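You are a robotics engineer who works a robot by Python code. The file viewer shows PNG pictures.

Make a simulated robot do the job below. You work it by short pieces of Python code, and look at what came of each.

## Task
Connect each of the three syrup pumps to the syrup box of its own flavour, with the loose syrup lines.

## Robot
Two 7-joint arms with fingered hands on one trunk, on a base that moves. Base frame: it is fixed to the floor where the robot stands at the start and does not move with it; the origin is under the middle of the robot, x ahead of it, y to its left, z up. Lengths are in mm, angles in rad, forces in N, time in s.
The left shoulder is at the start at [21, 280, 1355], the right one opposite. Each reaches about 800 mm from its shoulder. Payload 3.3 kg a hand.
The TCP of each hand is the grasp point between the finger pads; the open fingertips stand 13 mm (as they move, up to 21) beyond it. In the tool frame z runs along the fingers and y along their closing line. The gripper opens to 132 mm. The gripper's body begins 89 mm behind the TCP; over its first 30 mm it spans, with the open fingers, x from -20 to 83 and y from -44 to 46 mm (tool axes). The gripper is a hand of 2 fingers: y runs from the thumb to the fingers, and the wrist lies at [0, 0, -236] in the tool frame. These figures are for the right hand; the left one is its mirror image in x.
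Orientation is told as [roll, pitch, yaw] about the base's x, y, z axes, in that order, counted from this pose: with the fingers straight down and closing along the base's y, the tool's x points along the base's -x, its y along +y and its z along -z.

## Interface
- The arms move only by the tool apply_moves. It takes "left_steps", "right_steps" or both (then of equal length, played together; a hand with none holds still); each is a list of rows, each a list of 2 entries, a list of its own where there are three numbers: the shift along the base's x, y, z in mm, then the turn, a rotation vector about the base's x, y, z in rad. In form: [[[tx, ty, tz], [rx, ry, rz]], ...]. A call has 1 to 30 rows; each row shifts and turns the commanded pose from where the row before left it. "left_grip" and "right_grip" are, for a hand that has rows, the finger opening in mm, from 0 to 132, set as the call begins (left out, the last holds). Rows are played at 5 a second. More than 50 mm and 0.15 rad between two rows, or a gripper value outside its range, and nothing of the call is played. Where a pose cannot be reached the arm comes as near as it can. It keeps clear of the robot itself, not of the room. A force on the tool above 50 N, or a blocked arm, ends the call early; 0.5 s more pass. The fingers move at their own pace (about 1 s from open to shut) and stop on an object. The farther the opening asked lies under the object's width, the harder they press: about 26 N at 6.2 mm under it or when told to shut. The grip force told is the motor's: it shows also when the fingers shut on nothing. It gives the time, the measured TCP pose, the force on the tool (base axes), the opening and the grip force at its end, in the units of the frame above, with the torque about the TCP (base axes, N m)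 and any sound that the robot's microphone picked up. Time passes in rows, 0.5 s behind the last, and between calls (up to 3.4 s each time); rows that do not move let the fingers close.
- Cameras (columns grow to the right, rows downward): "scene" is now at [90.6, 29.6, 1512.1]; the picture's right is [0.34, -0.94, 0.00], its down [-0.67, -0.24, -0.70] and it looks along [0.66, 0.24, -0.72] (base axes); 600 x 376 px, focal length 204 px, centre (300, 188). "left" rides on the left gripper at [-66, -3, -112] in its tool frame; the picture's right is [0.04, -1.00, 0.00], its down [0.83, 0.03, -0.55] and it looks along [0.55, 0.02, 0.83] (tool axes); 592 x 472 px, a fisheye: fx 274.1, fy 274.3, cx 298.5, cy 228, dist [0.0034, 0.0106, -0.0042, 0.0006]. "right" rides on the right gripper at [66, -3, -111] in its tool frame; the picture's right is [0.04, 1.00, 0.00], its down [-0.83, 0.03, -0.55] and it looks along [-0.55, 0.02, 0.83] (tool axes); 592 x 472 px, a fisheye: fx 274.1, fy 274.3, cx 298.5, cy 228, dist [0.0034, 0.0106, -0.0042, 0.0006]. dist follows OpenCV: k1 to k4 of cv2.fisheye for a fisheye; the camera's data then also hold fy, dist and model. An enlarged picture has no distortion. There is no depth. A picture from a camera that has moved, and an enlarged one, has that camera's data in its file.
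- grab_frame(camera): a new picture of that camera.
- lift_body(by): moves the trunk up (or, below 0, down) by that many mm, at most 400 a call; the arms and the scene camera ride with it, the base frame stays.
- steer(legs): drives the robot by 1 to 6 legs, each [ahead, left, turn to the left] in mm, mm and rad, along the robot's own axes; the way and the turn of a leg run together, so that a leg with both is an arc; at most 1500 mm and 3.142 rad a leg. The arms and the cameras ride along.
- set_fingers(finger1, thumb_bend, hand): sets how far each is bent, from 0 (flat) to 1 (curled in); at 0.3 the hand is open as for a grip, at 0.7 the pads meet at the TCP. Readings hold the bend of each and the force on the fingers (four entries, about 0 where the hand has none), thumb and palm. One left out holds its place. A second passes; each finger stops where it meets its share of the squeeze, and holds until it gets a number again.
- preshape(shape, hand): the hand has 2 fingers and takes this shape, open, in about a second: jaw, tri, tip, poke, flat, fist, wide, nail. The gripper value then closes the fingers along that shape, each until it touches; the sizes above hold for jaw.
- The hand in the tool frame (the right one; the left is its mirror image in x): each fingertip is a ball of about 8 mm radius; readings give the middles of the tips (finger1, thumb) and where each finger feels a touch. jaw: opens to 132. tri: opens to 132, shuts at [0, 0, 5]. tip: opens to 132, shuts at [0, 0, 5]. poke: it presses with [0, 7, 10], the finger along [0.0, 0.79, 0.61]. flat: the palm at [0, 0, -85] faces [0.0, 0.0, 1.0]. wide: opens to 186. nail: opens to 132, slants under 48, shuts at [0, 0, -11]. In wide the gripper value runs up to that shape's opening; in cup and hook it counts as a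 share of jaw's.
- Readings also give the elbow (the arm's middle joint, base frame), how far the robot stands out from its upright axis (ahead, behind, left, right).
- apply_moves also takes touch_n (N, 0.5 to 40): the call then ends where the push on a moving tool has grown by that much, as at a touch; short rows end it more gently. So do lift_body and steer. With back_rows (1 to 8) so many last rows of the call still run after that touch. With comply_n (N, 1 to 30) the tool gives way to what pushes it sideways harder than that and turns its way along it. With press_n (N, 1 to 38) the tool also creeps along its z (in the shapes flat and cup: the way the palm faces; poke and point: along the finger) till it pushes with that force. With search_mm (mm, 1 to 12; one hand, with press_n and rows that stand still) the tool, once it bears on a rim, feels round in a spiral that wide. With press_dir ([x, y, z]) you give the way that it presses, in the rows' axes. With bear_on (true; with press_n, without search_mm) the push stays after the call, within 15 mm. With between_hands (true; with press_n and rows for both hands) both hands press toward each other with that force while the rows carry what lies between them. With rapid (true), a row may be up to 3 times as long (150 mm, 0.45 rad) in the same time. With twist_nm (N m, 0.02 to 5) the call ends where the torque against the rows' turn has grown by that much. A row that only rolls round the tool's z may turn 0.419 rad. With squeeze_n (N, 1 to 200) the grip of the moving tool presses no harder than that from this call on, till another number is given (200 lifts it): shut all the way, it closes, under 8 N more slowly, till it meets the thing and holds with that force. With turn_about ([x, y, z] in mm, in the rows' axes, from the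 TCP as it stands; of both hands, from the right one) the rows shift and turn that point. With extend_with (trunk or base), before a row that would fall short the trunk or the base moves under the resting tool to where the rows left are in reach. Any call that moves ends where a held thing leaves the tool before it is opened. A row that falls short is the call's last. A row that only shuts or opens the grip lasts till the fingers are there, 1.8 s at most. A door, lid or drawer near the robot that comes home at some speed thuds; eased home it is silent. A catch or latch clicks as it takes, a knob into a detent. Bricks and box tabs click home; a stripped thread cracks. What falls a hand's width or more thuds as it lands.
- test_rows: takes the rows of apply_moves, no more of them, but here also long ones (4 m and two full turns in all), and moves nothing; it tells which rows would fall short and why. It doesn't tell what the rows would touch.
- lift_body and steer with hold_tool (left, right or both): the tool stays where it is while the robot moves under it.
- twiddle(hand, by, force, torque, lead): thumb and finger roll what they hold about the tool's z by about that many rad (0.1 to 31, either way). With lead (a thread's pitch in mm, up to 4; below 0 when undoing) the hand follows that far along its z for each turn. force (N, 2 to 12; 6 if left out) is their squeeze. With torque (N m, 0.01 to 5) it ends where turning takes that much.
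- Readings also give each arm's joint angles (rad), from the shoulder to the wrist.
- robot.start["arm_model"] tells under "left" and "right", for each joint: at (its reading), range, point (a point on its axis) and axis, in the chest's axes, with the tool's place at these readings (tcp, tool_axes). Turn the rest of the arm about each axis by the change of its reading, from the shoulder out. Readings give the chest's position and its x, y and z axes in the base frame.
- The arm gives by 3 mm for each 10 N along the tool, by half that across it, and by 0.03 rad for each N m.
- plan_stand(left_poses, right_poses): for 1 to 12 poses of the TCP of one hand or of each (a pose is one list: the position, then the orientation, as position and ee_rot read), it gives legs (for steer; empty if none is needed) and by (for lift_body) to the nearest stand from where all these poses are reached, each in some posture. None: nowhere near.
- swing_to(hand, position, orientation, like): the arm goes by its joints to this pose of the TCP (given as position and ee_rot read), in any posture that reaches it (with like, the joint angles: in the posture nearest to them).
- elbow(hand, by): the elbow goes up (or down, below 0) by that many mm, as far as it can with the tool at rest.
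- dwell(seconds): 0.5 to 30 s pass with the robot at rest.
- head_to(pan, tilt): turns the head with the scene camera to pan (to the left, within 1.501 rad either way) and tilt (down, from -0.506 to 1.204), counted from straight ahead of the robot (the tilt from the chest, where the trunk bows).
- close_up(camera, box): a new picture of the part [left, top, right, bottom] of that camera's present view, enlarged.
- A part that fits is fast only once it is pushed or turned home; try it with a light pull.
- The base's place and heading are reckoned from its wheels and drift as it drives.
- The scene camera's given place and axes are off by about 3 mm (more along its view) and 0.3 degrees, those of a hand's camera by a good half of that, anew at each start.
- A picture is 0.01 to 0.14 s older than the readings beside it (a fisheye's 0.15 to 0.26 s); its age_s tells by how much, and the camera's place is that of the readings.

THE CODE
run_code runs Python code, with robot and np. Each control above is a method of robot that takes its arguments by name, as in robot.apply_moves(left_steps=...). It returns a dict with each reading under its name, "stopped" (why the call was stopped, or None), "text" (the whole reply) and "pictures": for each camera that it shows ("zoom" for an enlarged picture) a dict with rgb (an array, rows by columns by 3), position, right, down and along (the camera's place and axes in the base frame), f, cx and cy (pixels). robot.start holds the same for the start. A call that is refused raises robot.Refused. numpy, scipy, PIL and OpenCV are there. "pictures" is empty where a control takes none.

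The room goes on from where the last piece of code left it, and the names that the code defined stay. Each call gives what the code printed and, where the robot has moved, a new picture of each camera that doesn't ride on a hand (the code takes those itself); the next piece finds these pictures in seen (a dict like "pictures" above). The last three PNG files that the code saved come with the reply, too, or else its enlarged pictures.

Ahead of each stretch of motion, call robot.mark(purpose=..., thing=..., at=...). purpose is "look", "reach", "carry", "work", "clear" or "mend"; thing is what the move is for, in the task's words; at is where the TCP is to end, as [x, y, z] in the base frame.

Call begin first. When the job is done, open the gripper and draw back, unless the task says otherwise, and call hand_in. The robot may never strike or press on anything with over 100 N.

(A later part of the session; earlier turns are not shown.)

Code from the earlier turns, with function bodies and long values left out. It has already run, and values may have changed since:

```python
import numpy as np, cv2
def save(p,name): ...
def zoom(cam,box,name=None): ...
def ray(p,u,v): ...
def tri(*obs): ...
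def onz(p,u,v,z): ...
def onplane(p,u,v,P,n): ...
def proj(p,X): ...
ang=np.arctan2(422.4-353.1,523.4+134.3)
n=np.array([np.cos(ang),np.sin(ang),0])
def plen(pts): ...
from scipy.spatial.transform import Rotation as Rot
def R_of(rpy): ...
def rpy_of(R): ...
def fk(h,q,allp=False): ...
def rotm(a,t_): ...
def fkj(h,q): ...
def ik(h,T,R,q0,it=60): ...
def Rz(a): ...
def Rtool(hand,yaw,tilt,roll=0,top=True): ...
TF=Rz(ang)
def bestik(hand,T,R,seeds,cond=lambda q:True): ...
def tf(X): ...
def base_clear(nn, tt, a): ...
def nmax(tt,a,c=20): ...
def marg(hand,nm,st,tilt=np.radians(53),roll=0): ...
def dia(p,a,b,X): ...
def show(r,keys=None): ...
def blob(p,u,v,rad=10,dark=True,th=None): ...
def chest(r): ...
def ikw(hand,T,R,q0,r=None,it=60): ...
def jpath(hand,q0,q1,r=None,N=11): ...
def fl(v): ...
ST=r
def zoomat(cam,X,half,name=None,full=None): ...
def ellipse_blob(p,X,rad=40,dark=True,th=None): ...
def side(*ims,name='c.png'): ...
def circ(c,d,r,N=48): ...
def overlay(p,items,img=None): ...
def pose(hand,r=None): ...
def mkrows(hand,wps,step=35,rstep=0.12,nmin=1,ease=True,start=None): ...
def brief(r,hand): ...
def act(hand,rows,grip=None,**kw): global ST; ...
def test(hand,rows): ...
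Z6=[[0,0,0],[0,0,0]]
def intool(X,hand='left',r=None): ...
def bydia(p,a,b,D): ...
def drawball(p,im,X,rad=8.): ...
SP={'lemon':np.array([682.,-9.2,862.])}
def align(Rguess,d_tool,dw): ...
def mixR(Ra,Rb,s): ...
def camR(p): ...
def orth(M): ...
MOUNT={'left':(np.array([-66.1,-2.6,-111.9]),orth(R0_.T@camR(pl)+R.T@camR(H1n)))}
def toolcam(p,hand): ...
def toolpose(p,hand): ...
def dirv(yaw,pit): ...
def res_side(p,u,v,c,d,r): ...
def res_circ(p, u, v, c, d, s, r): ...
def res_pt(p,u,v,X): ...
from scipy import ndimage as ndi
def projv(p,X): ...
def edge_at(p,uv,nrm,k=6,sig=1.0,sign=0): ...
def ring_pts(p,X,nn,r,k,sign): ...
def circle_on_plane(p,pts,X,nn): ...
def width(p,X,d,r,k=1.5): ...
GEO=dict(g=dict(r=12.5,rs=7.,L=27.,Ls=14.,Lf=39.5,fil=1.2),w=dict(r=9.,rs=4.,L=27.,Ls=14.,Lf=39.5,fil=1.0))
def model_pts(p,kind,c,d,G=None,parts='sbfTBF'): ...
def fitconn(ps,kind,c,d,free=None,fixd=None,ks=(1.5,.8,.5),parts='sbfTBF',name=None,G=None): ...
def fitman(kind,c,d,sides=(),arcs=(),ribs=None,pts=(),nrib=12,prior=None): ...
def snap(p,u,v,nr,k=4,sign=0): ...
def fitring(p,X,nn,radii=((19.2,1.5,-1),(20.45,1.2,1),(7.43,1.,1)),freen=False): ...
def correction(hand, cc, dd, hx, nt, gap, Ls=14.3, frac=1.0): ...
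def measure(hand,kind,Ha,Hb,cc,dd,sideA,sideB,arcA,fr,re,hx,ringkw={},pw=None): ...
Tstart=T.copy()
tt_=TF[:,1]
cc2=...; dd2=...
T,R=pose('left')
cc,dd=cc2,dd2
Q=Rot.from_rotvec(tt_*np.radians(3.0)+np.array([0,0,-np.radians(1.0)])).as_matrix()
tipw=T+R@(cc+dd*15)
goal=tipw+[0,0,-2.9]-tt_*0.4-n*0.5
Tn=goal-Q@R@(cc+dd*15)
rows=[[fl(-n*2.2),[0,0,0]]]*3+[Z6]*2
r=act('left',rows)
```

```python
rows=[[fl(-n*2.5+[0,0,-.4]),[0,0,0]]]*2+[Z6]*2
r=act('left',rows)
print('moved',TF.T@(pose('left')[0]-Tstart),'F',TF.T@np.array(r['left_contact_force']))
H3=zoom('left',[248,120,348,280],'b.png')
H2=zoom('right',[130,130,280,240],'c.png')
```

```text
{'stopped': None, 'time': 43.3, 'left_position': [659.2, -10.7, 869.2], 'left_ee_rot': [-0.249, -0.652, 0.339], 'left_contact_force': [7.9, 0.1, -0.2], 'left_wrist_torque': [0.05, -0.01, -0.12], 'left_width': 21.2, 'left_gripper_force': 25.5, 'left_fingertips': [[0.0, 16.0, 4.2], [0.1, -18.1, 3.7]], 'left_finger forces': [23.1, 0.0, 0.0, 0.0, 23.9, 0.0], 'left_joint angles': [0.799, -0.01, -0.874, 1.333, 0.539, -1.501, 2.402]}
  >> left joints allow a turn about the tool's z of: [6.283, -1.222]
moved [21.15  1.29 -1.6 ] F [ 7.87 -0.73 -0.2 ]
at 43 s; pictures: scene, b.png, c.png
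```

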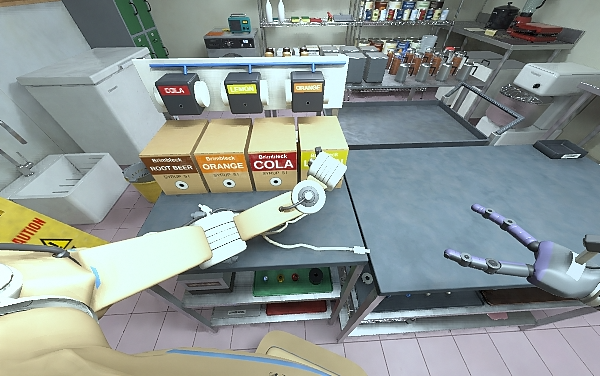

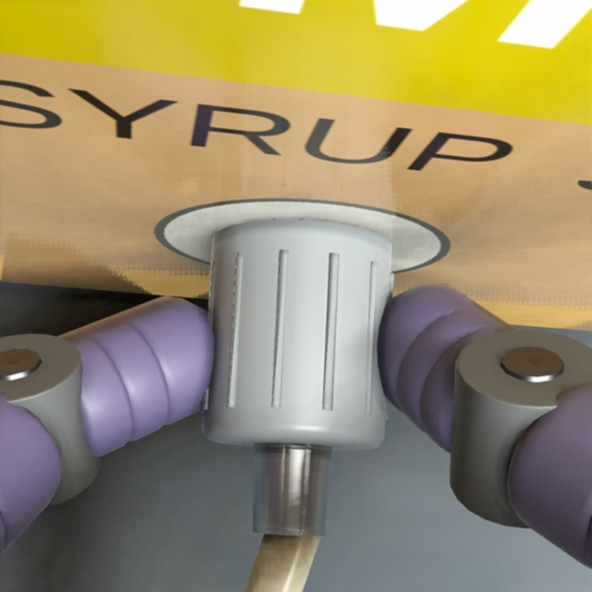

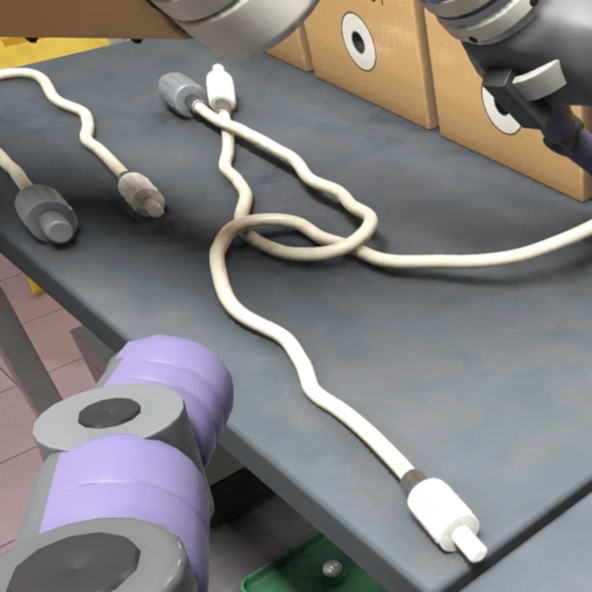

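```python
T,R=pose('left')
TILT=np.radians(60)
RA=Rtool('left',-1.62,TILT)
TA=np.array([408,280,945.])
wps=[(T-n*28+[0,0,28],R),(np.array([560,40,945]),mixR(R,RA,0.35)),(TA,RA)]
rows=mkrows('left',wps,step=35,rstep=0.125)
test('left',rows)
robot.mark(purpose='clear',thing='grey connector in the lemon box',at=fl(TA))
r=act('left',[[fl(n*1.5),[0,0,0]]]*2+[Z6]*2+rows,grip=46)
```

```text
18 rows: left hand would fall short: row 11, 12, 13, 14, 15, 16, 17, 18 (row 11: joint 6 at its end (1 is at the shoulder); short by 14.0 mm and 0.07 rad; another posture of the arm reaches the last pose; with extend_with the robot looks for a place from which the rows are in reach)
left fingertips at the last pose, as now bent (base frame): [[421.0, 277.0, 943.0], [387.0, 278.0, 943.0]]
{'stopped': None, 'time': 47.1, 'left_position': [512.9, 97.9, 944.7], 'left_ee_rot': [-0.286, -0.918, -0.621], 'left_contact_force': [-0.3, 0.4, 0.0], 'left_wrist_torque': [0.01, -0.01, -0.01], 'left_width': 46.4, 'left_gripper_force': 0.0, 'left_fingertips': [[0.3, 30.5, 4.6], [0.3, -32.1, 4.6]], 'left_finger forces': [0.1, 0.0, 0.0, 0.0, 0.1, 0.0], 'left_joint angles': [0.237, -0.133, -0.077, 2.393, 1.087, -2.009, 0.281]}
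  >> left hand out of reach, approached as far as the arm can: row 15 (row 15: joint 6 at its end (1 is at the shoulder); short by 16.0 mm and 0.07 rad)
  >> left joints allow a turn about the tool's z of: [3.142, -2.618]
at 47 s; pictures: scene
```

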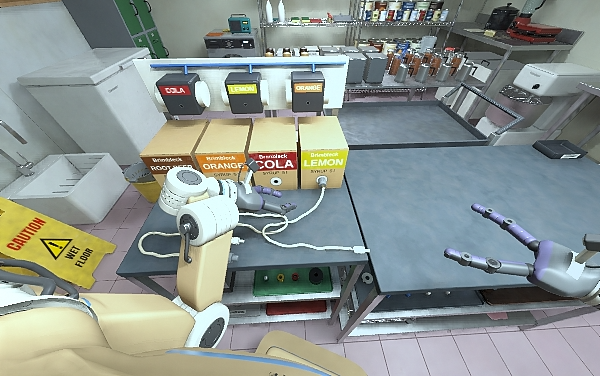

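```python
qA=ikw('left',TA,RA,[1,1,-1.2,1.8,-1,.3,2.2]);print(qA)
jpath('left',ST['left_joint angles'],qA[0])
K1=zoom('scene',[130,165,380,280],'a.png')
```

```text
(array([ 0.7 ,  1.82, -1.24,  2.06, -0.35,  0.81,  2.34]), np.float64(2.323008994829889e-13), np.float64(0.4493139498947851), array([ 230.87,  579.57, 1228.26]))
0.0 [510.  96. 948.] z [ 0.46 -0.67 -0.58] wrist [ 402.  255. 1086.] elbow [240. 234. 909.]
0.1 [578. 149. 965.] z [ 0.69 -0.41 -0.6 ] wrist [ 416.  247. 1106.] elbow [268. 281. 911.]
0.2 [ 632.  182. 1017.] z [ 0.87 -0.23 -0.43] wrist [ 426.  236. 1118.] elbow [293. 329. 923.]
0.3 [ 661.  183. 1081.] z [ 0.97 -0.19 -0.16] wrist [ 433.  228. 1119.] elbow [313. 376. 944.]
0.4 [ 663.  155. 1128.] z [ 0.95 -0.31  0.07] wrist [ 439.  228. 1111.] elbow [326. 422. 973.]
0.5 [ 644.  117. 1138.] z [ 0.84 -0.51  0.18] wrist [ 446.  238. 1096.] elbow [ 332.  463. 1009.]
0.6 [ 612.   91. 1108.] z [ 0.67 -0.73  0.13] wrist [ 452.  263. 1078.] elbow [ 329.  501. 1050.]
0.7 [ 571.   96. 1052.] z [ 0.49 -0.87 -0.04] wrist [ 457.  303. 1062.] elbow [ 317.  532. 1095.]
0.8 [524. 138. 993.] z [ 0.29 -0.92 -0.25] wrist [ 455.  356. 1052.] elbow [ 297.  556. 1141.]
0.9 [470. 205. 953.] z [ 0.11 -0.9  -0.42] wrist [ 443.  418. 1053.] elbow [ 268.  572. 1186.]
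1.0 [408. 280. 945.] z [-0.04 -0.86 -0.5 ] wrist [ 418.  484. 1063.] elbow [ 231.  580. 1228.]
at 47 s; pictures: a.png
```

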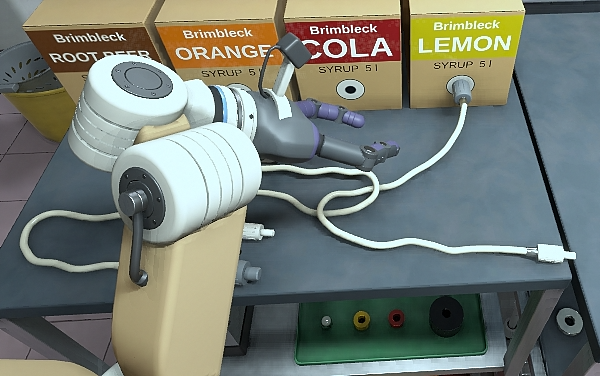

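```python
# self-motion check
C,A=chest(ST);q=np.array(ST['left_joint angles']);T,R=pose('left')
for i in range(14):
    Tq,Rq,P,J=fkj('left',q);nv=np.linalg.svd(J)[2][-1]
    if i==0: nv*=np.sign(nv[1])
    else: nv*=np.sign(nv@last)
    last=nv;print(q,(A@P[3]+C).round())
    for k in range(6):
        Tq2,Rq2,P,J=fkj('left',q);nv=np.linalg.svd(J)[2][-1];nv*=np.sign(nv@last);last=nv;q=q+nv*.06
```

```text
[ 0.24 -0.13 -0.08  2.39  1.09 -2.01  0.28] [240. 234. 909.]
[ 0.27  0.05 -0.25  2.39  1.34 -2.01  0.28] [262. 278. 909.]
[ 0.33  0.23 -0.42  2.39  1.6  -2.02  0.27] [288. 319. 919.]
[ 0.42  0.39 -0.61  2.39  1.84 -2.02  0.27] [316. 352. 939.]
[ 0.54  0.52 -0.82  2.39  2.07 -2.03  0.27] [344. 377. 965.]
[ 0.69  0.62 -1.05  2.39  2.29 -2.03  0.28] [370. 392. 996.]
[ 0.86  0.68 -1.28  2.38  2.49 -2.04  0.28] [ 392.  399. 1027.]
[ 1.04  0.71 -1.53  2.38  2.67 -2.04  0.28] [ 412.  399. 1059.]
[ 1.22  0.7  -1.78  2.38  2.86 -2.04  0.29] [ 429.  392. 1092.]
[ 1.4   0.66 -2.02  2.38  3.05 -2.04  0.3 ] [ 443.  378. 1125.]
[ 1.56  0.57 -2.26  2.38  3.25 -2.04  0.3 ] [ 453.  357. 1158.]
[ 1.7   0.46 -2.48  2.38  3.47 -2.04  0.31] [ 459.  327. 1190.]
[ 1.8   0.31 -2.68  2.38  3.71 -2.04  0.32] [ 459.  289. 1217.]
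[ 1.87  0.14 -2.87  2.38  3.95 -2.03  0.33] [ 451.  244. 1237.]
at 47 s; pictures: none, as the robot has not moved
```

```python
def leg_to(nn,tt,a,r=None):
    x,y,h=(r or ST)['robot x, y, heading'];G=TF@[nn,tt,0];turn=a+ang-h
    d=Rz(-h-turn/2)@(G-[x,y,0]);d/=np.sinc(turn/2/np.pi)
    cl=[]
    for s in np.linspace(0,1,9):
        p=np.array([x,y,0])+Rz(h+s*turn/2)@d*s*np.sinc(s*turn/2/np.pi);pt=TF.T@p
        hands=[(TF.T@(p+Rz(s*turn)@(pose(hh)[0]-[x,y,0]))).round() for hh in('left','right')]
        cl.append((round(base_clear(pt[0],pt[1],h+s*turn-ang)),hands))
    return [float(d[0]),float(d[1]),float(turn)],cl
leg,cl=leg_to(94,190,0.15);print(leg)
for c in cl:print(c)
K2=zoom('right',[140,125,230,200],'a.png')
for tl in (52,60):
    st=(94+10,190,0.15,1184);print(tl,[round(marg('right',k,st,np.radians(tl)),2) for k in ('Cg','Cw')],[round(marg('right',k,st,np.radians(45)),2) for k in ('so','po')])
```

```text
[11.069212040037147, 158.0238354806908, 0.5489798283451427]
(24, [array([520.,  44., 945.]), array([ 370., -311., 1011.])])
(23, [array([527.,  93., 945.]), array([ 401., -271., 1011.])])
(24, [array([530., 142., 945.]), array([ 430., -229., 1011.])])
(28, [array([530., 192., 945.]), array([ 456., -186., 1011.])])
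(34, [array([527., 242., 945.]), array([ 478., -140., 1011.])])
(42, [array([520., 291., 945.]), array([ 498.,  -94., 1011.])])
(47, [array([510., 340., 945.]), array([ 514.,  -46., 1011.])])
(35, [array([497., 387., 945.]), array([ 527.,    3., 1011.])])
(25, [array([480., 434., 945.]), array([ 536.,   53., 1011.])])
52 [np.float64(0.49), np.float64(0.56)] [np.float64(0.32), np.float64(0.29)]
60 [np.float64(0.53), np.float64(0.6)] [np.float64(0.32), np.float64(0.29)]
at 47 s; pictures: a.png
```

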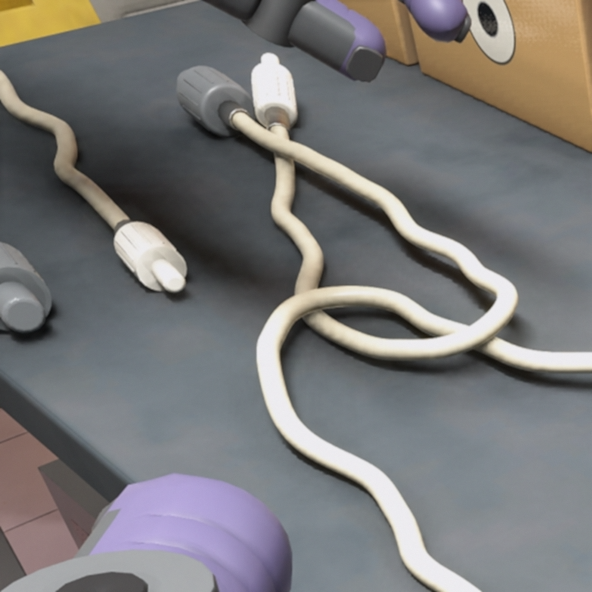

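```python
robot.mark(purpose='reach',thing='grey connector of the syrup line for the orange box',at=[532,377,838])
r=robot.steer(legs=[leg]);ST=r;show(r)
G1=robot.grab_frame(camera='left')['pictures']['left'];save(G1,'a.png')
G2=robot.grab_frame(camera='right')['pictures']['right'];save(G2,'b.png')
```

```text
stopped None
time 49.1
left_position [430.0, 478.5, 945.9]
left_ee_rot [-0.284, -0.913, -0.073]
left_contact_force [-0.4, -0.5, 0.3]
left_width 46.4
left_joint angles [0.237, -0.127, -0.084, 2.395, 1.079, -2.009, 0.298]
right_position [526.3, 105.5, 1009.8]
right_ee_rot [0.006, 1.395, -1.776]
right_contact_force [-0.1, -0.2, 0.4]
right_width 131.8
right_joint angles [0.183, 1.018, -0.131, 2.063, -0.695, 0.318, 2.583]
robot x, y, heading [75.6, 191.6, 0.256]
chest position [85.4, 194.2, 1182.4]
chest axes [[0.9668, 0.2537, -0.0313], [-0.2537, 0.9673, 0.0017], [0.0307, 0.0063, 0.9995]]
at 49 s; pictures: scene, a.png, b.png
```

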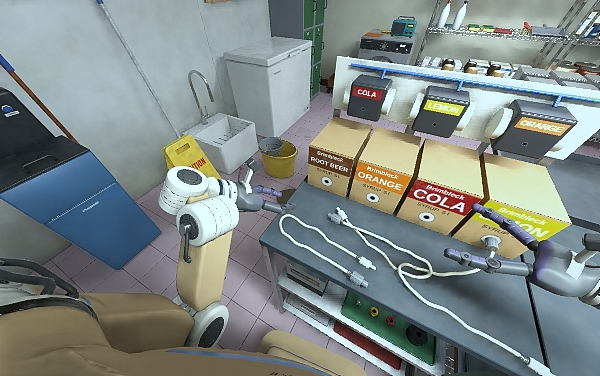

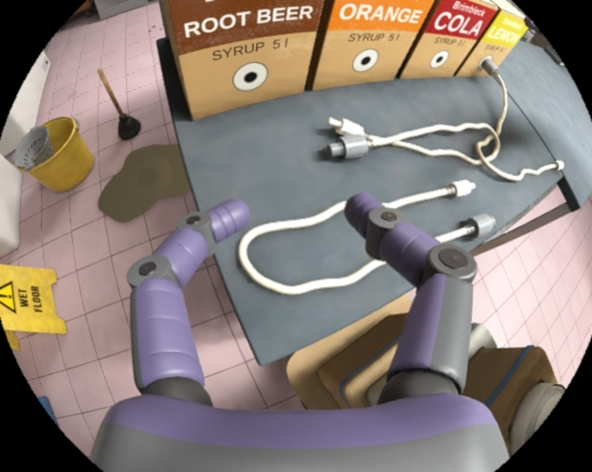

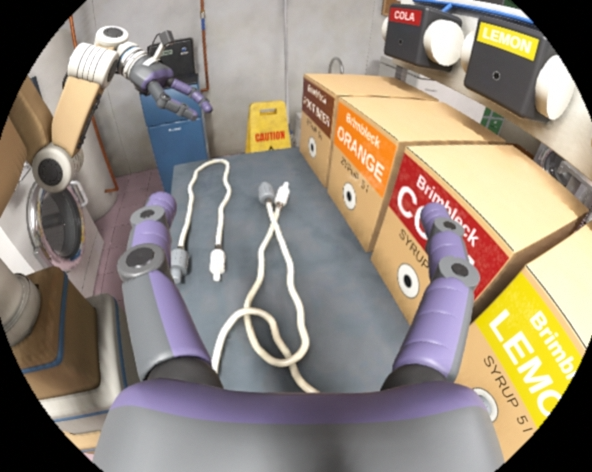

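```python
Xc=[545,378,833]
M1=zoomat('left',Xc,38,'a.png');M2=zoomat('right',Xc,24,'b.png');M3=zoomat('scene',Xc,20,'c.png')
def findring(cam,X,half,nn=None,radii=((19.2,1.5,-1),(20.45,1.2,1),(7.43,1.,1))):
    p=zoomat(cam,X,half);nn=n if nn is None else nn
    u,v=proj(p,X);g=p['rgb'].astype(float).mean(2);sc=p['f']/((np.array(X)-p['position'])@p['along'])
    gs=ndi.gaussian_filter(g,2*sc);yy,xx=np.mgrid[:g.shape[0],:g.shape[1]];gs[np.hypot(xx-u,yy-v)>16*sc]=999
    v,u=np.unravel_index(gs.argmin(),gs.shape);X0=onplane(p,u,v,X,nn)
    hx,hn,e=fitring(p,X0,nn,radii,freen=True);return p,hx,hn,e
for nm,X in [('orange',[645,301,864]),('cola',[661,146,864])]:
    obs=[]
    for cam,h in(('left',28),('right',35),('scene',16)):
        p,hx,hn,e=findring(cam,X,h);print(nm,cam,hx,hn,round(e,3));obs.append((p,*proj(p,hx)))
    print(tri(*obs))
```

```text
orange left [644.23 300.6  863.84] [ 0.99  0.11 -0.  ] 0.04
orange right [647.28 299.89 860.58] [ 0.99  0.11 -0.01] 0.101
orange scene [646.32 297.9  859.01] [ 0.99  0.11 -0.  ] 0.047
(array([646.2 , 298.24, 861.22]), [0.9, 0.6, 1.6])
cola left [661.33 145.07 863.26] [ 0.99  0.1  -0.01] 0.053
cola right [664.25 145.32 859.85] [ 0.99  0.1  -0.  ] 0.029
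cola scene [662.82 142.36 858.64] [ 0.99  0.11 -0.  ] 0.051
(array([661.81, 143.39, 861.9 ]), [0.9, 0.9, 1.8])
at 49 s; pictures: a.png, b.png, c.png
```

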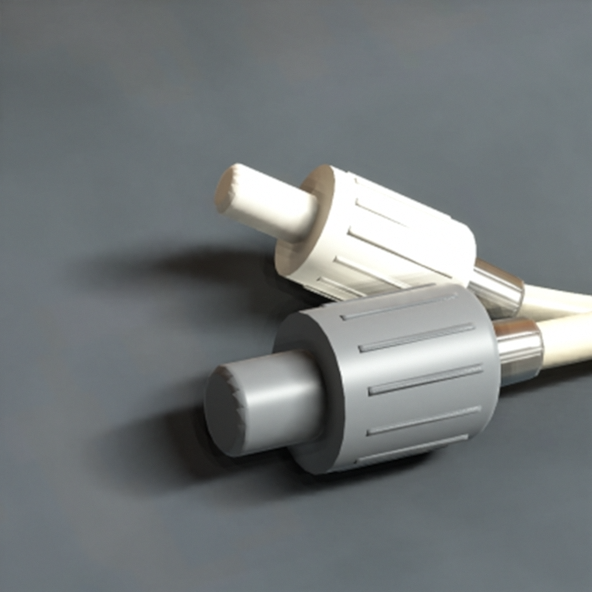

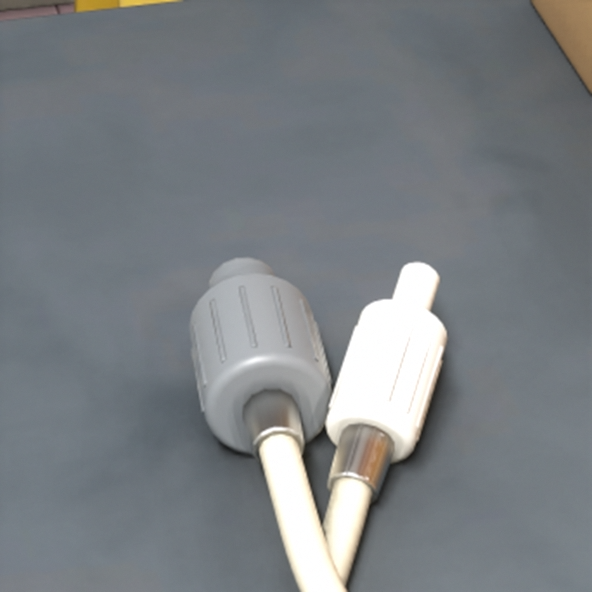

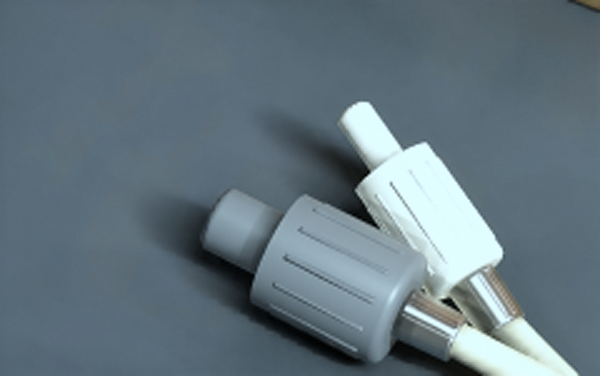

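```python
def conn_from(tipobs,ferobs):
    a,ea=tri(*tipobs);b,eb=tri(*ferobs);d=(a-b);L=np.linalg.norm(d);d/=L
    c=(a+b)/2-d*1.2
    print('tip',a,ea,'fer',b,eb,'len',round(L,1),'yaw',round(np.arctan2(d[1],d[0]),3),'pitch',round(np.arcsin(d[2]),3),'centre',c);return c,d
cCg,dCg=conn_from([(M1,224,411),(M3,217,219),(M2,241,281)],[(M1,537,348),(M2,279,447),(M3,457,343)])
cCw,dCw=conn_from([(M1,226,189),(M2,420,274),(M3,355,113)],[(M1,517,299),(M2,353,486),(M3,508,322)])
print(onz(M2,279,447,830),onz(M2,241,281,830),onz(M2,420,274,827),onz(M2,353,486,827))
print(np.linalg.norm(cCg-cCw))
```

```text
tip [533.33 390.77 828.46] [0.2, 1.7, 1.8] fer [533.32 335.23 828.95] [0.8, 2.4, 1.8] len 55.5 yaw 1.571 pitch -0.009 centre [533.32 361.8  828.72]
tip [568.95 378.37 835.28] [0.4, 1.4, 1.6] fer [547.19 329.78 822.87] [0.6, 1.5, 1.0] len 54.7 yaw 1.15 pitch 0.229 centre [557.6  353.01 828.8 ]
[535.34 335.89 830.  ] [534.48 390.9  830.  ] [572.1  392.39 827.  ] [547.86 326.   827.  ]
25.81744629640847
at 49 s; pictures: none, as the robot has not moved
```

```python
SP['orange']=np.array([646.5,300,860.6]);SP['cola']=np.array([661.3,145,863.5])
cg=np.array([534.,362,828.5]);yawg=1.571+0.05;dg=dirv(yawg,0)
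Rg=Rtool('right',yawg,np.radians(60),np.radians(-12));print(Rg)
tipF=np.array([0,24.5,4.5])
def T_from_tip(P,R,tip): return np.array(P)-R@tip
Th=T_from_tip(cg+[14.5,1,15.4+16],Rg,tipF);print(Th)
T,R=pose('right')
wps=[(np.array([528,265,935]),mixR(R,Rg,0.7)),(Th+[0,-12,18],Rg),(Th,Rg)]
rows=mkrows('right',wps,step=28,rstep=.1)
def ok(hand,rows):
    t_=test(hand,rows);return 'every row is in reach' in t_['text']
if ok('right',rows): r=act('right',rows+[Z6],grip=33)
H1=zoom('right',[208,150,408,310],'a.png');M1=zoomat('left',[535,362,840],40,'b.png')
```

```text
[[-0.2   0.98  0.06]
 [ 0.49  0.05  0.87]
 [ 0.85  0.21 -0.49]]
[524.29 357.88 857.01]
13 rows: every row is in reach
right fingertips at the last pose, as now bent (base frame): [[596.0, 367.0, 870.0], [452.0, 360.0, 839.0]]
{'stopped': None, 'time': 52.3, 'right_position': [524.9, 359.9, 856.3], 'right_ee_rot': [0.396, 1.012, -1.182], 'right_contact_force': [0.1, 0.0, 0.7], 'right_wrist_torque': [-0.01, 0.03, -0.04], 'right_width': 31.5, 'right_gripper_force': 0.0, 'right_fingertips': [[0.4, 24.1, 4.6], [0.8, -24.7, 4.9]], 'right_finger forces': [0.0, 0.0, 0.1, 0.1, 0.0, 0.0], 'right_joint angles': [0.782, 0.264, -0.855, 1.389, -0.817, -0.199, 2.033]}
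  >> right joints allow a turn about the tool's z of: [1.396, -5.934]
at 52 s; pictures: scene, a.png, b.png
```

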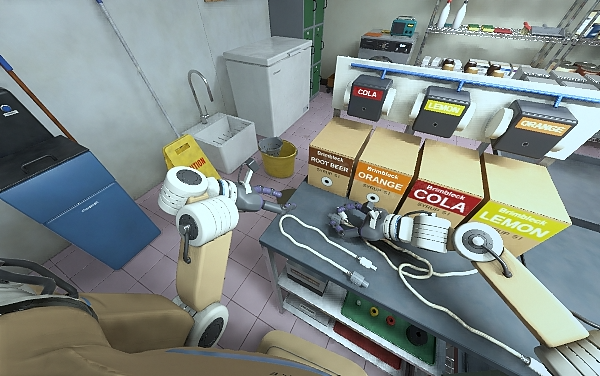

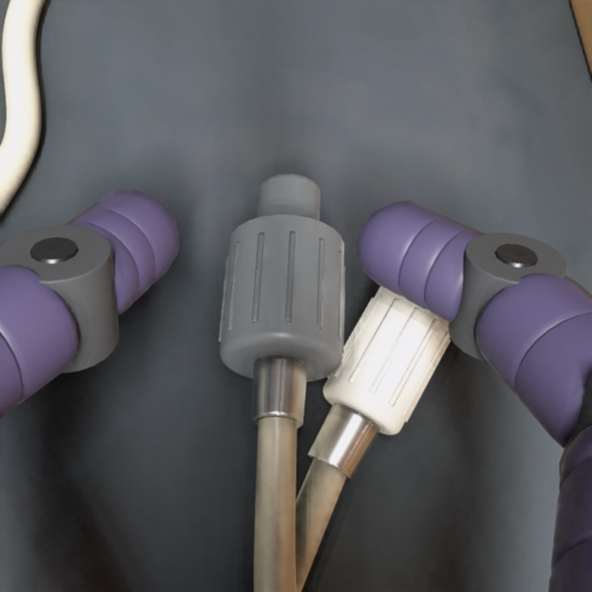

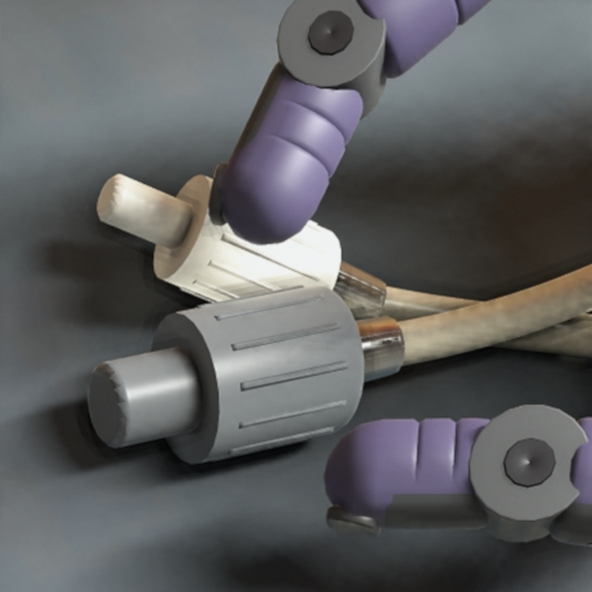

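```python
T,R=pose('right')
tf_=tri((H1,403,245),(M1,272,196));tn_=tri((H1,135,232),(M1,374,468))
print('far',tf_,'near',tn_,[T+R@np.array(x) for x in ST['right_fingertips']])
cCg,dCg=conn_from([(H1,290,193),(M1,108,406)],[(H1,278,421),(M1,398,343)])
print('far rel',tf_[0]-cCg,'near rel',tn_[0]-cCg)
c1=bydia(toolcam(H1,'right'),(223,300),(344,305),25.5);print(T+R@c1, (T+R@np.array(ST['right_fingertips'][0]))-(T+R@c1))
```

```text
far (array([546.4 , 365.03, 858.62]), [1.1, 1.1]) near (array([499.99, 363.36, 849.29]), [0.9, 0.9]) [array([548.66, 365.23, 859.32]), array([500.89, 363.39, 849.53])]
tip [532.32 391.42 830.19] [0.8, 0.8] fer [531.36 337.56 833.75] [1.3, 1.3] len 54.0 yaw 1.553 pitch -0.066 centre [531.82 363.3  832.05]
far rel [14.58  1.73 26.57] near rel [-31.83   0.06  17.24]
[535.81 365.22 827.88] [12.85  0.01 31.44]
at 52 s; pictures: none, as the robot has not moved
```

```python
rows=[[[0.8,0.5,-4],[0,0,0]]]*2+[[[0,0,-2],[0,0,0]]]*5
r=act('right',rows,touch_n=2.0)
T,R=pose('right');print([T+R@np.array(x) for x in ST['right_fingertips']])
H1=zoom('right',[208,150,408,310],'a.png');M1=zoomat('left',[535,362,840],40,'b.png')
```

```text
{'stopped': None, 'time': 54.2, 'right_position': [526.3, 359.7, 839.4], 'right_ee_rot': [0.399, 1.011, -1.181], 'right_contact_force': [0.4, 0.8, 0.3], 'right_wrist_torque': [-0.02, -0.01, 0.02], 'right_width': 31.9, 'right_gripper_force': 0.1, 'right_fingertips': [[0.4, 24.1, 4.6], [0.8, -24.7, 4.9]], 'right_finger forces': [0.6, 0.0, 0.0, 0.0, 0.0, 0.1], 'right_joint angles': [0.766, 0.25, -0.869, 1.33, -0.785, -0.169, 1.977]}
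  >> right joints allow a turn about the tool's z of: [1.571, -5.934]
[array([550.06, 365.  , 842.46]), array([502.3 , 363.23, 832.58])]
at 54 s; pictures: scene, a.png, b.png
```

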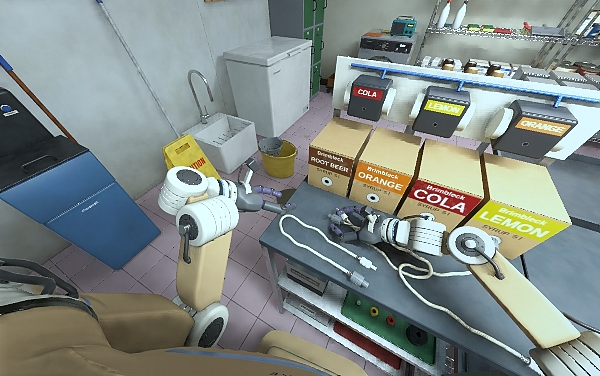

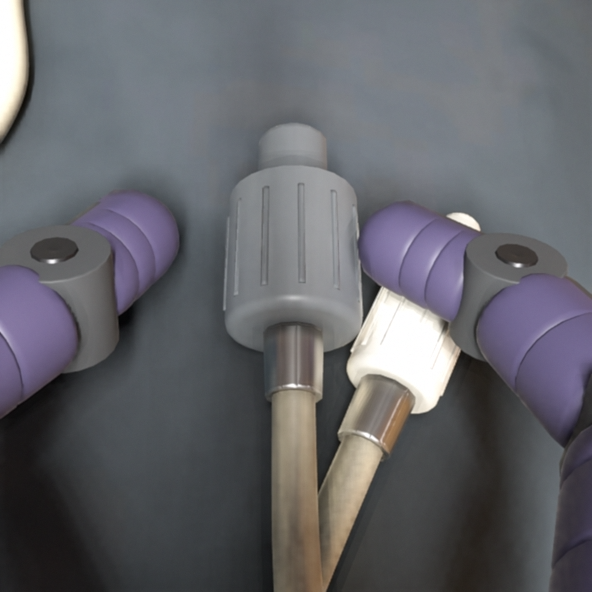

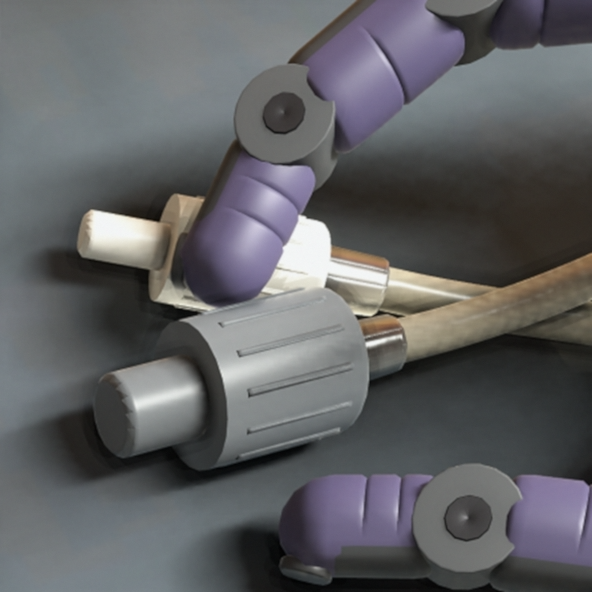

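```python
rv=dg*np.radians(5)/5
dz=[-0.6,-1.3,-1.7,-1.7,-1.6,-1.1];dx=[-3,-4,-4.5,-4.5,-4,-3]
rows=[[[dx[i],-0.2,dz[i]],fl(rv*(1 if i>0 else 0))] for i in range(6)]
r=act('right',rows,touch_n=4.0)
T,R=pose('right');print([T+R@np.array(x) for x in ST['right_fingertips']])
H1=zoom('right',[208,150,408,310],'a.png');M1=zoomat('left',[520,362,835],42,'b.png')
```

```text
{'stopped': "stopped in row 6 (right hand): the force on the tool changed by as much as was asked; the commanded pose now lies on the row's line, as far along as the tool got", 'time': 56.1, 'right_position': [507.9, 358.4, 835.5], 'right_ee_rot': [0.284, 1.04, -1.275], 'right_contact_force': [-0.4, -1.0, 1.9], 'right_wrist_torque': [-0.01, 0.06, 0.04], 'right_width': 34.2, 'right_gripper_force': 0.1, 'right_fingertips': [[-0.2, 24.7, 5.1], [0.5, -25.1, 4.0]], 'right_finger forces': [0.0, 0.0, 0.0, 0.0, 2.6, 0.1], 'right_joint angles': [0.733, 0.251, -0.855, 1.356, -0.81, -0.168, 2.025]}
  >> right joints allow a turn about the tool's z of: [1.396, -6.109]
  >> stopped in row 6 (right hand): the force on the tool changed by as much as was asked; the commanded pose now lies on the row's line, as far along as the tool got
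[array([532.49, 363.96, 836.35]), array([483.12, 360.91, 830.43])]
at 56 s; pictures: scene, a.png, b.png
```

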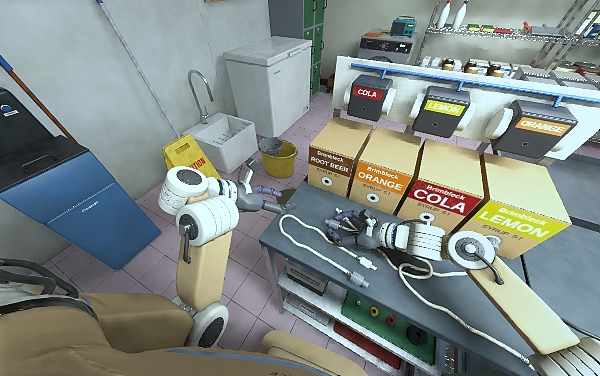

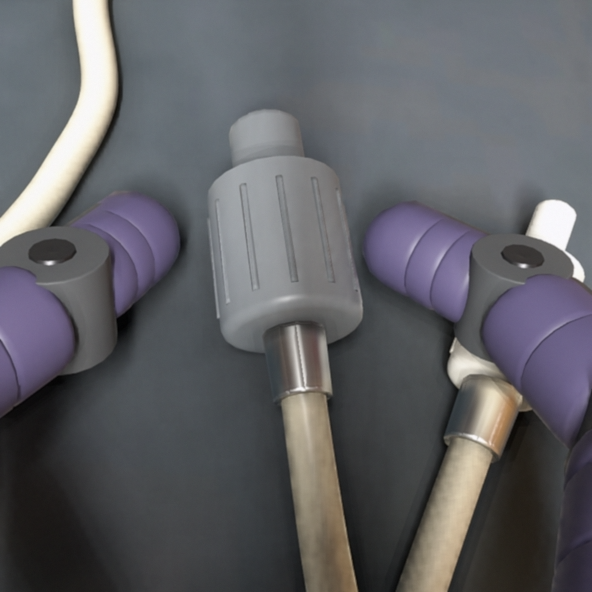

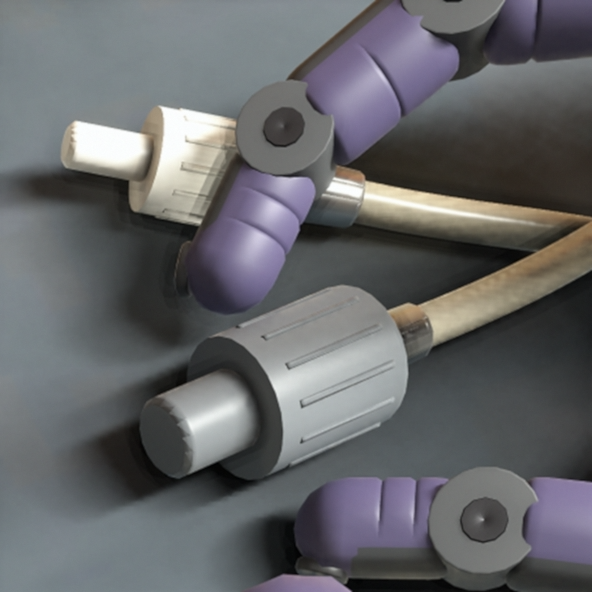

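```python
T,R=pose('right')
tf_=tri((H1,408,246),(M1,232,268));tn_=tri((H1,136,233),(M1,342,527))
print('far',tf_,'near',tn_)
cCg,dCg=conn_from([(H1,265,130),(M1,166,437)],[(H1,303,395),(M1,421,330)])
print('far rel',tf_[0]-cCg,'near rel',tn_[0]-cCg)
Ht=toolcam(H1,'right')
sides=[(Ht,*snap(H1,u,v,[1,0],3),r_) for u,v,r_ in [(230,140,7),(231,152,7),(302,135,7),(303,148,7),(207,195,12.5),(219,322,12.5),(339,183,12.5),(363,310,12.5)]]
arcs=[(Ht,*snap(H1,u,v,[0,1],3),0,12.5) for u,v in [(230,168),(265,158),(300,156),(325,165)]]
ribs=(Ht,[(-1.5,217,198),(-.5,243,182),(.5,279,175),(1.5,315,177)],[(-1.5,228,303),(-.5,256,289),(.5,295,282),(1.5,332,283)])
cc,dd,ex,rs_=fitman('g',R.T@(cCg+dCg*14-T),R.T@dCg,sides,arcs,ribs);print(cc,dd,ex,abs(rs_).max())
cw=T+R@(cc-dd*14);dw=R@dd;print(cw,dw,np.arctan2(dw[1],dw[0]))
```

```text
far (array([532.66, 365.29, 835.34]), [1.1, 1.1]) near (array([484.32, 363.19, 828.67]), [1.9, 1.9])
tip [505.67 388.09 832.2 ] [1.3, 1.3] fer [514.72 335.56 833.58] [1.8, 1.8] len 53.3 yaw 1.741 pitch -0.026 centre [510.4  360.64 832.92]
far rel [22.26  4.64  2.42] near rel [-26.07   2.55  -4.25]
[ 2.33  1.67 18.69] [ 0.55 -0.14  0.82] [ -0.14  -4.06 -24.45] 0.25
[512.49 362.24 827.87] [-0.2   0.98  0.06] 1.7715894357300217
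at 56 s; pictures: none, as the robot has not moved
```

```python
MOUNT['right']=(MOUNT['right'][0]-MOUNT['right'][1][:,2]*4.3,MOUNT['right'][1])
T,R=pose('right')
yawg=1.755;dg=dirv(yawg,0)
Rg=Rtool('right',yawg,np.radians(60),np.radians(-6))
mid=T+R@np.array([0,0,4.5]);rel=-(tf_[0]+tn_[0])/2+cCg;print(rel)
goal=mid+[rel[0],rel[1]+0.5,0.6]-dg*1.5
Tn=goal-Rg@[0,0,4.5];print(Tn-T)
rows=mkrows('right',[(Tn,Rg)],nmin=3,ease=False,rstep=.05)
r=act('right',rows)
r=act('right',[Z6]*5,grip=0)
H1=zoom('right',[208,150,408,310],'a.png');M1=zoomat('left',[515,362,835],42,'b.png')
```

```text
[ 1.9  -3.6   0.92]
[ 2.78 -4.51  0.65]
{'stopped': None, 'time': 57.1, 'right_position': [512.2, 356.2, 834.0], 'right_ee_rot': [0.208, 1.032, -1.213], 'right_contact_force': [-1.8, -0.4, 2.1], 'right_wrist_torque': [0.03, -0.08, 0.0], 'right_width': 33.1, 'right_gripper_force': 0.0, 'right_fingertips': [[-0.4, 24.4, 5.7], [0.3, -26.9, 4.3]], 'right_finger forces': [2.4, 0.0, 0.0, 0.1, 0.2, 0.0], 'right_joint angles': [0.866, 0.215, -0.888, 1.141, -0.949, 0.01, 1.967]}
  >> right joints allow a turn about the tool's z of: [1.571, -6.109]
{'stopped': None, 'time': 59.5, 'right_position': [511.7, 354.6, 834.2], 'right_ee_rot': [0.203, 1.029, -1.212], 'right_contact_force': [0.5, 1.5, -0.5], 'right_wrist_torque': [-0.02, 0.0, -0.01], 'right_width': 20.2, 'right_gripper_force': 11.5, 'right_fingertips': [[-0.6, 18.4, 4.7], [-0.3, -18.1, 4.0]], 'right_finger forces': [12.3, 0.1, 0.0, 0.0, 11.9, 0.0], 'right_joint angles': [0.864, 0.216, -0.888, 1.143, -0.951, 0.01, 1.967]}
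  >> right joints allow a turn about the tool's z of: [1.571, -6.109]
at 60 s; pictures: scene, a.png, b.png
```

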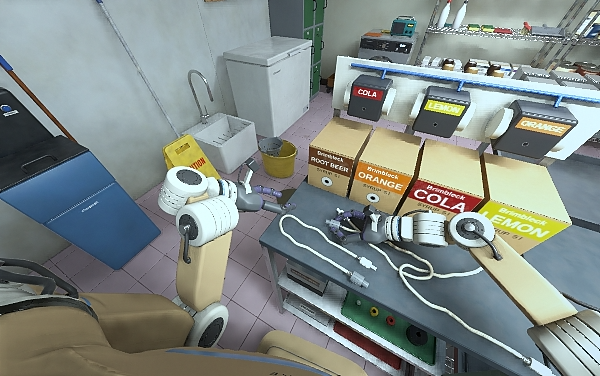

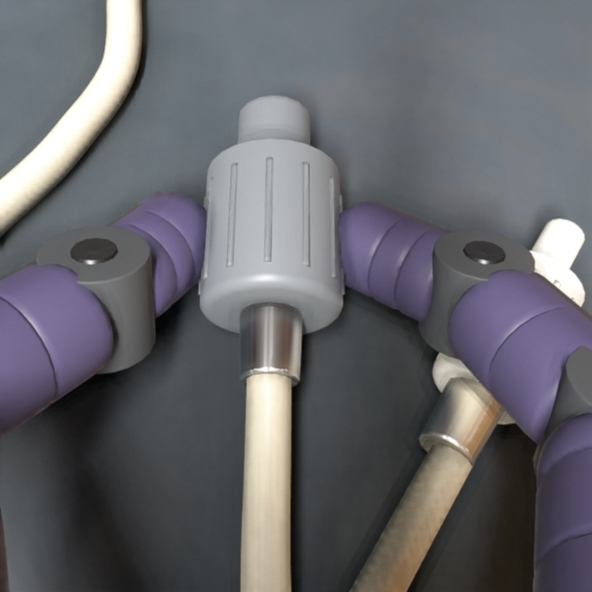

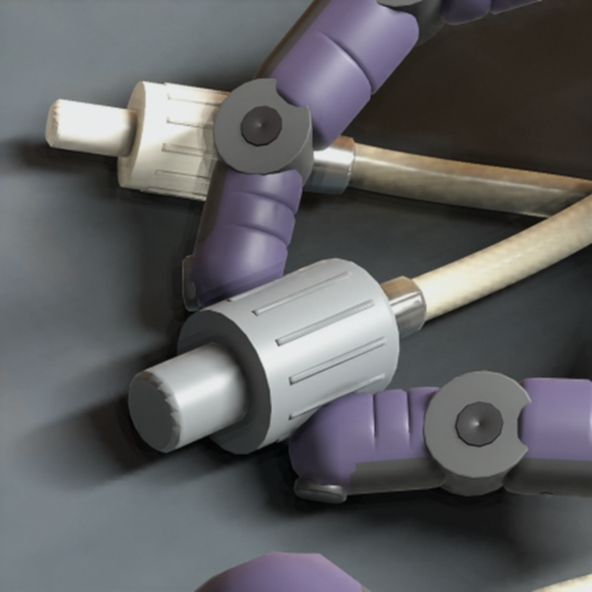

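```python
T,R=pose('right')
Ht=toolcam(H1,'right')
c_tool=bydia(Ht,(203,235),(343,239),25.5);d_tool=R.T@dirv(1.745,0);print(c_tool,d_tool)
Ri=Rtool('right',ang+0.03,np.radians(52),np.radians(8))
SPo=np.array([644.5,300,864.])
Ti=SPo-n*(29+24)-Ri@c_tool
wps=[(T+[0,2,20],mixR(R,Ri,0.04)),(np.array([535,335,876]),mixR(R,Ri,0.5)),(Ti,Ri)]
rows=mkrows('right',wps,step=22,rstep=0.11)
robot.mark(purpose='carry',thing='grey connector of the second syrup line, to the orange box spout',at=fl(Ti+n*39))
if ok('right',rows):
    r=act('right',rows[:2])
    if r['right_gripper_force']>20:
        r=act('right',rows[2:]+[Z6])
H1=zoom('right',[248,160,348,280],'a.png');H3=zoom('right',[248,100,348,200],'b.png');G1=robot.grab_frame(camera='left')['pictures']['left'];M1=zoomat('left',[590,290,850],70,'c.png')
```

```text
[0.67 1.65 4.63] [0.51 0.01 0.86]
18 rows: every row is in reach
right fingertips at the last pose, as now bent (base frame): [[594.0, 279.0, 861.0], [589.0, 314.0, 867.0]]
{'stopped': None, 'time': 60.4, 'right_position': [510.5, 355.9, 856.1], 'right_ee_rot': [0.166, 1.037, -1.339], 'right_contact_force': [0.3, 0.7, -0.9], 'right_wrist_torque': [0.02, 0.04, 0.02], 'right_width': 20.2, 'right_gripper_force': 11.5, 'right_fingertips': [[-0.6, 18.4, 4.7], [-0.3, -18.1, 4.0]], 'right_finger forces': [12.0, 0.0, 0.0, 0.0, 11.9, 0.0], 'right_joint angles': [0.813, 0.246, -0.827, 1.323, -0.937, -0.126, 2.108]}
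  >> right joints allow a turn about the tool's z of: [1.396, -6.109]
at 60 s; pictures: scene, a.png, b.png, c.png
```

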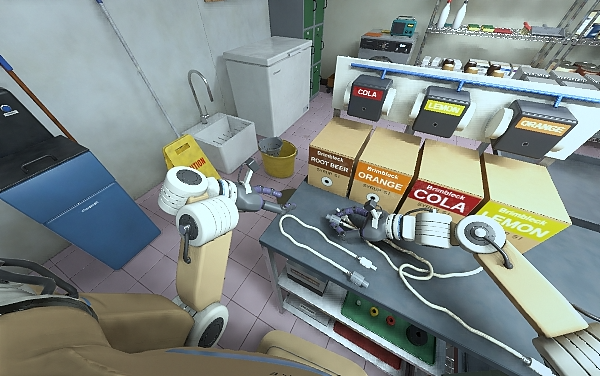

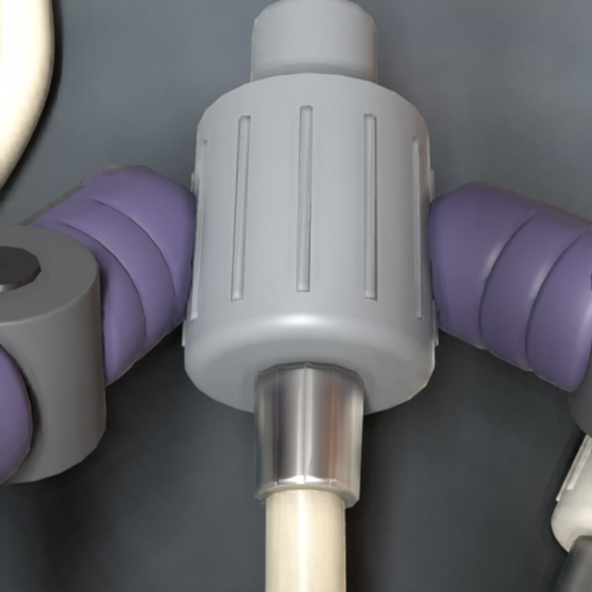

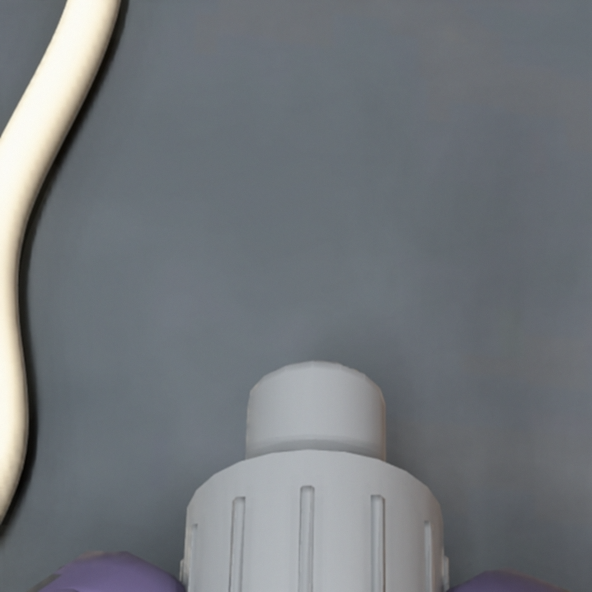

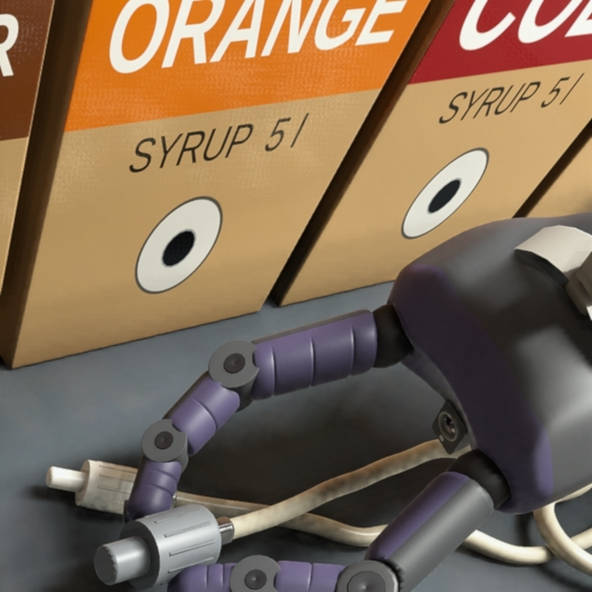

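```python
r=act('right',rows[2:5],grip=0,squeeze_n=30)
H1=zoom('right',[248,160,348,280],'a.png')
```

```text
{'stopped': None, 'time': 61.6, 'right_position': [518.3, 349.0, 871.1], 'right_ee_rot': [0.047, 1.042, -1.74], 'right_contact_force': [-1.0, 1.1, -0.6], 'right_wrist_torque': [0.0, 0.0, 0.06], 'right_width': 20.2, 'right_gripper_force': 11.3, 'right_fingertips': [[-0.6, 18.4, 4.7], [-0.3, -18.1, 4.0]], 'right_finger forces': [12.0, 0.0, 0.1, 0.1, 11.8, 0.0], 'right_joint angles': [0.653, 0.267, -0.756, 1.621, -0.798, -0.464, 2.334]}
  >> right joints allow a turn about the tool's z of: [1.047, -6.283]
at 62 s; pictures: scene, a.png
```

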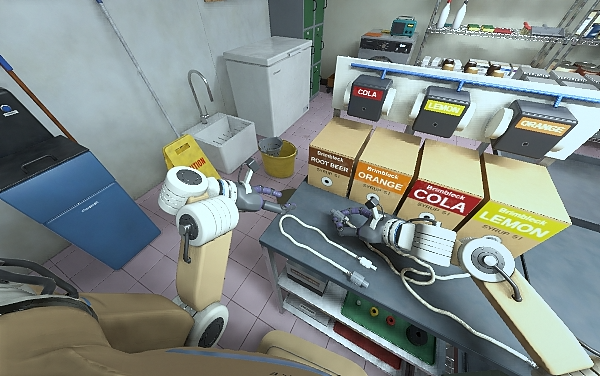

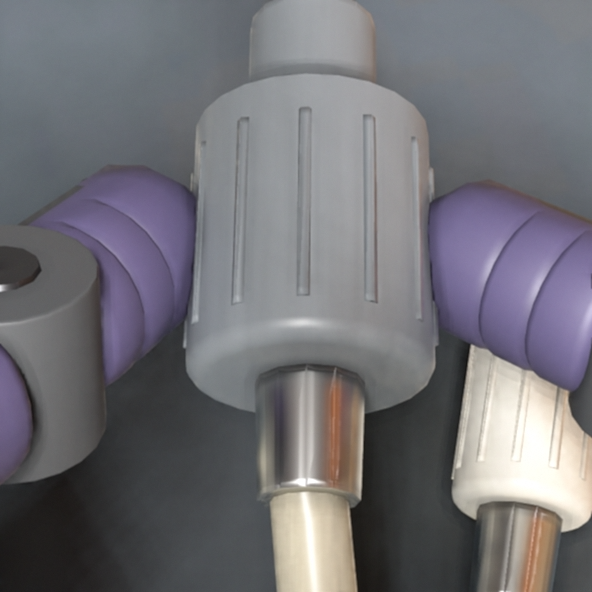

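```python
r=act('right',rows[5:]+[Z6])
H1=zoom('right',[248,160,348,280],'a.png');H3=zoom('right',[248,90,348,190],'b.png');M1=zoomat('left',[590,290,850],70,'c.png')
```

```text
{'stopped': None, 'time': 65.0, 'right_position': [587.5, 295.3, 866.4], 'right_ee_rot': [-0.222, 0.895, 3.098], 'right_contact_force': [0.8, 0.2, -0.4], 'right_wrist_torque': [-0.01, -0.01, 0.04], 'right_width': 19.0, 'right_gripper_force': 11.8, 'right_fingertips': [[-0.6, 18.4, 4.7], [-0.6, -18.0, 5.2]], 'right_finger forces': [12.1, 0.0, 0.1, 0.0, 11.4, 0.0], 'right_joint angles': [0.866, 0.051, -1.475, 1.541, 0.808, -1.464, 2.428]}
  >> right joints allow a turn about the tool's z of: [1.222, -6.283]
at 66 s; pictures: scene, a.png, b.png, c.png
```

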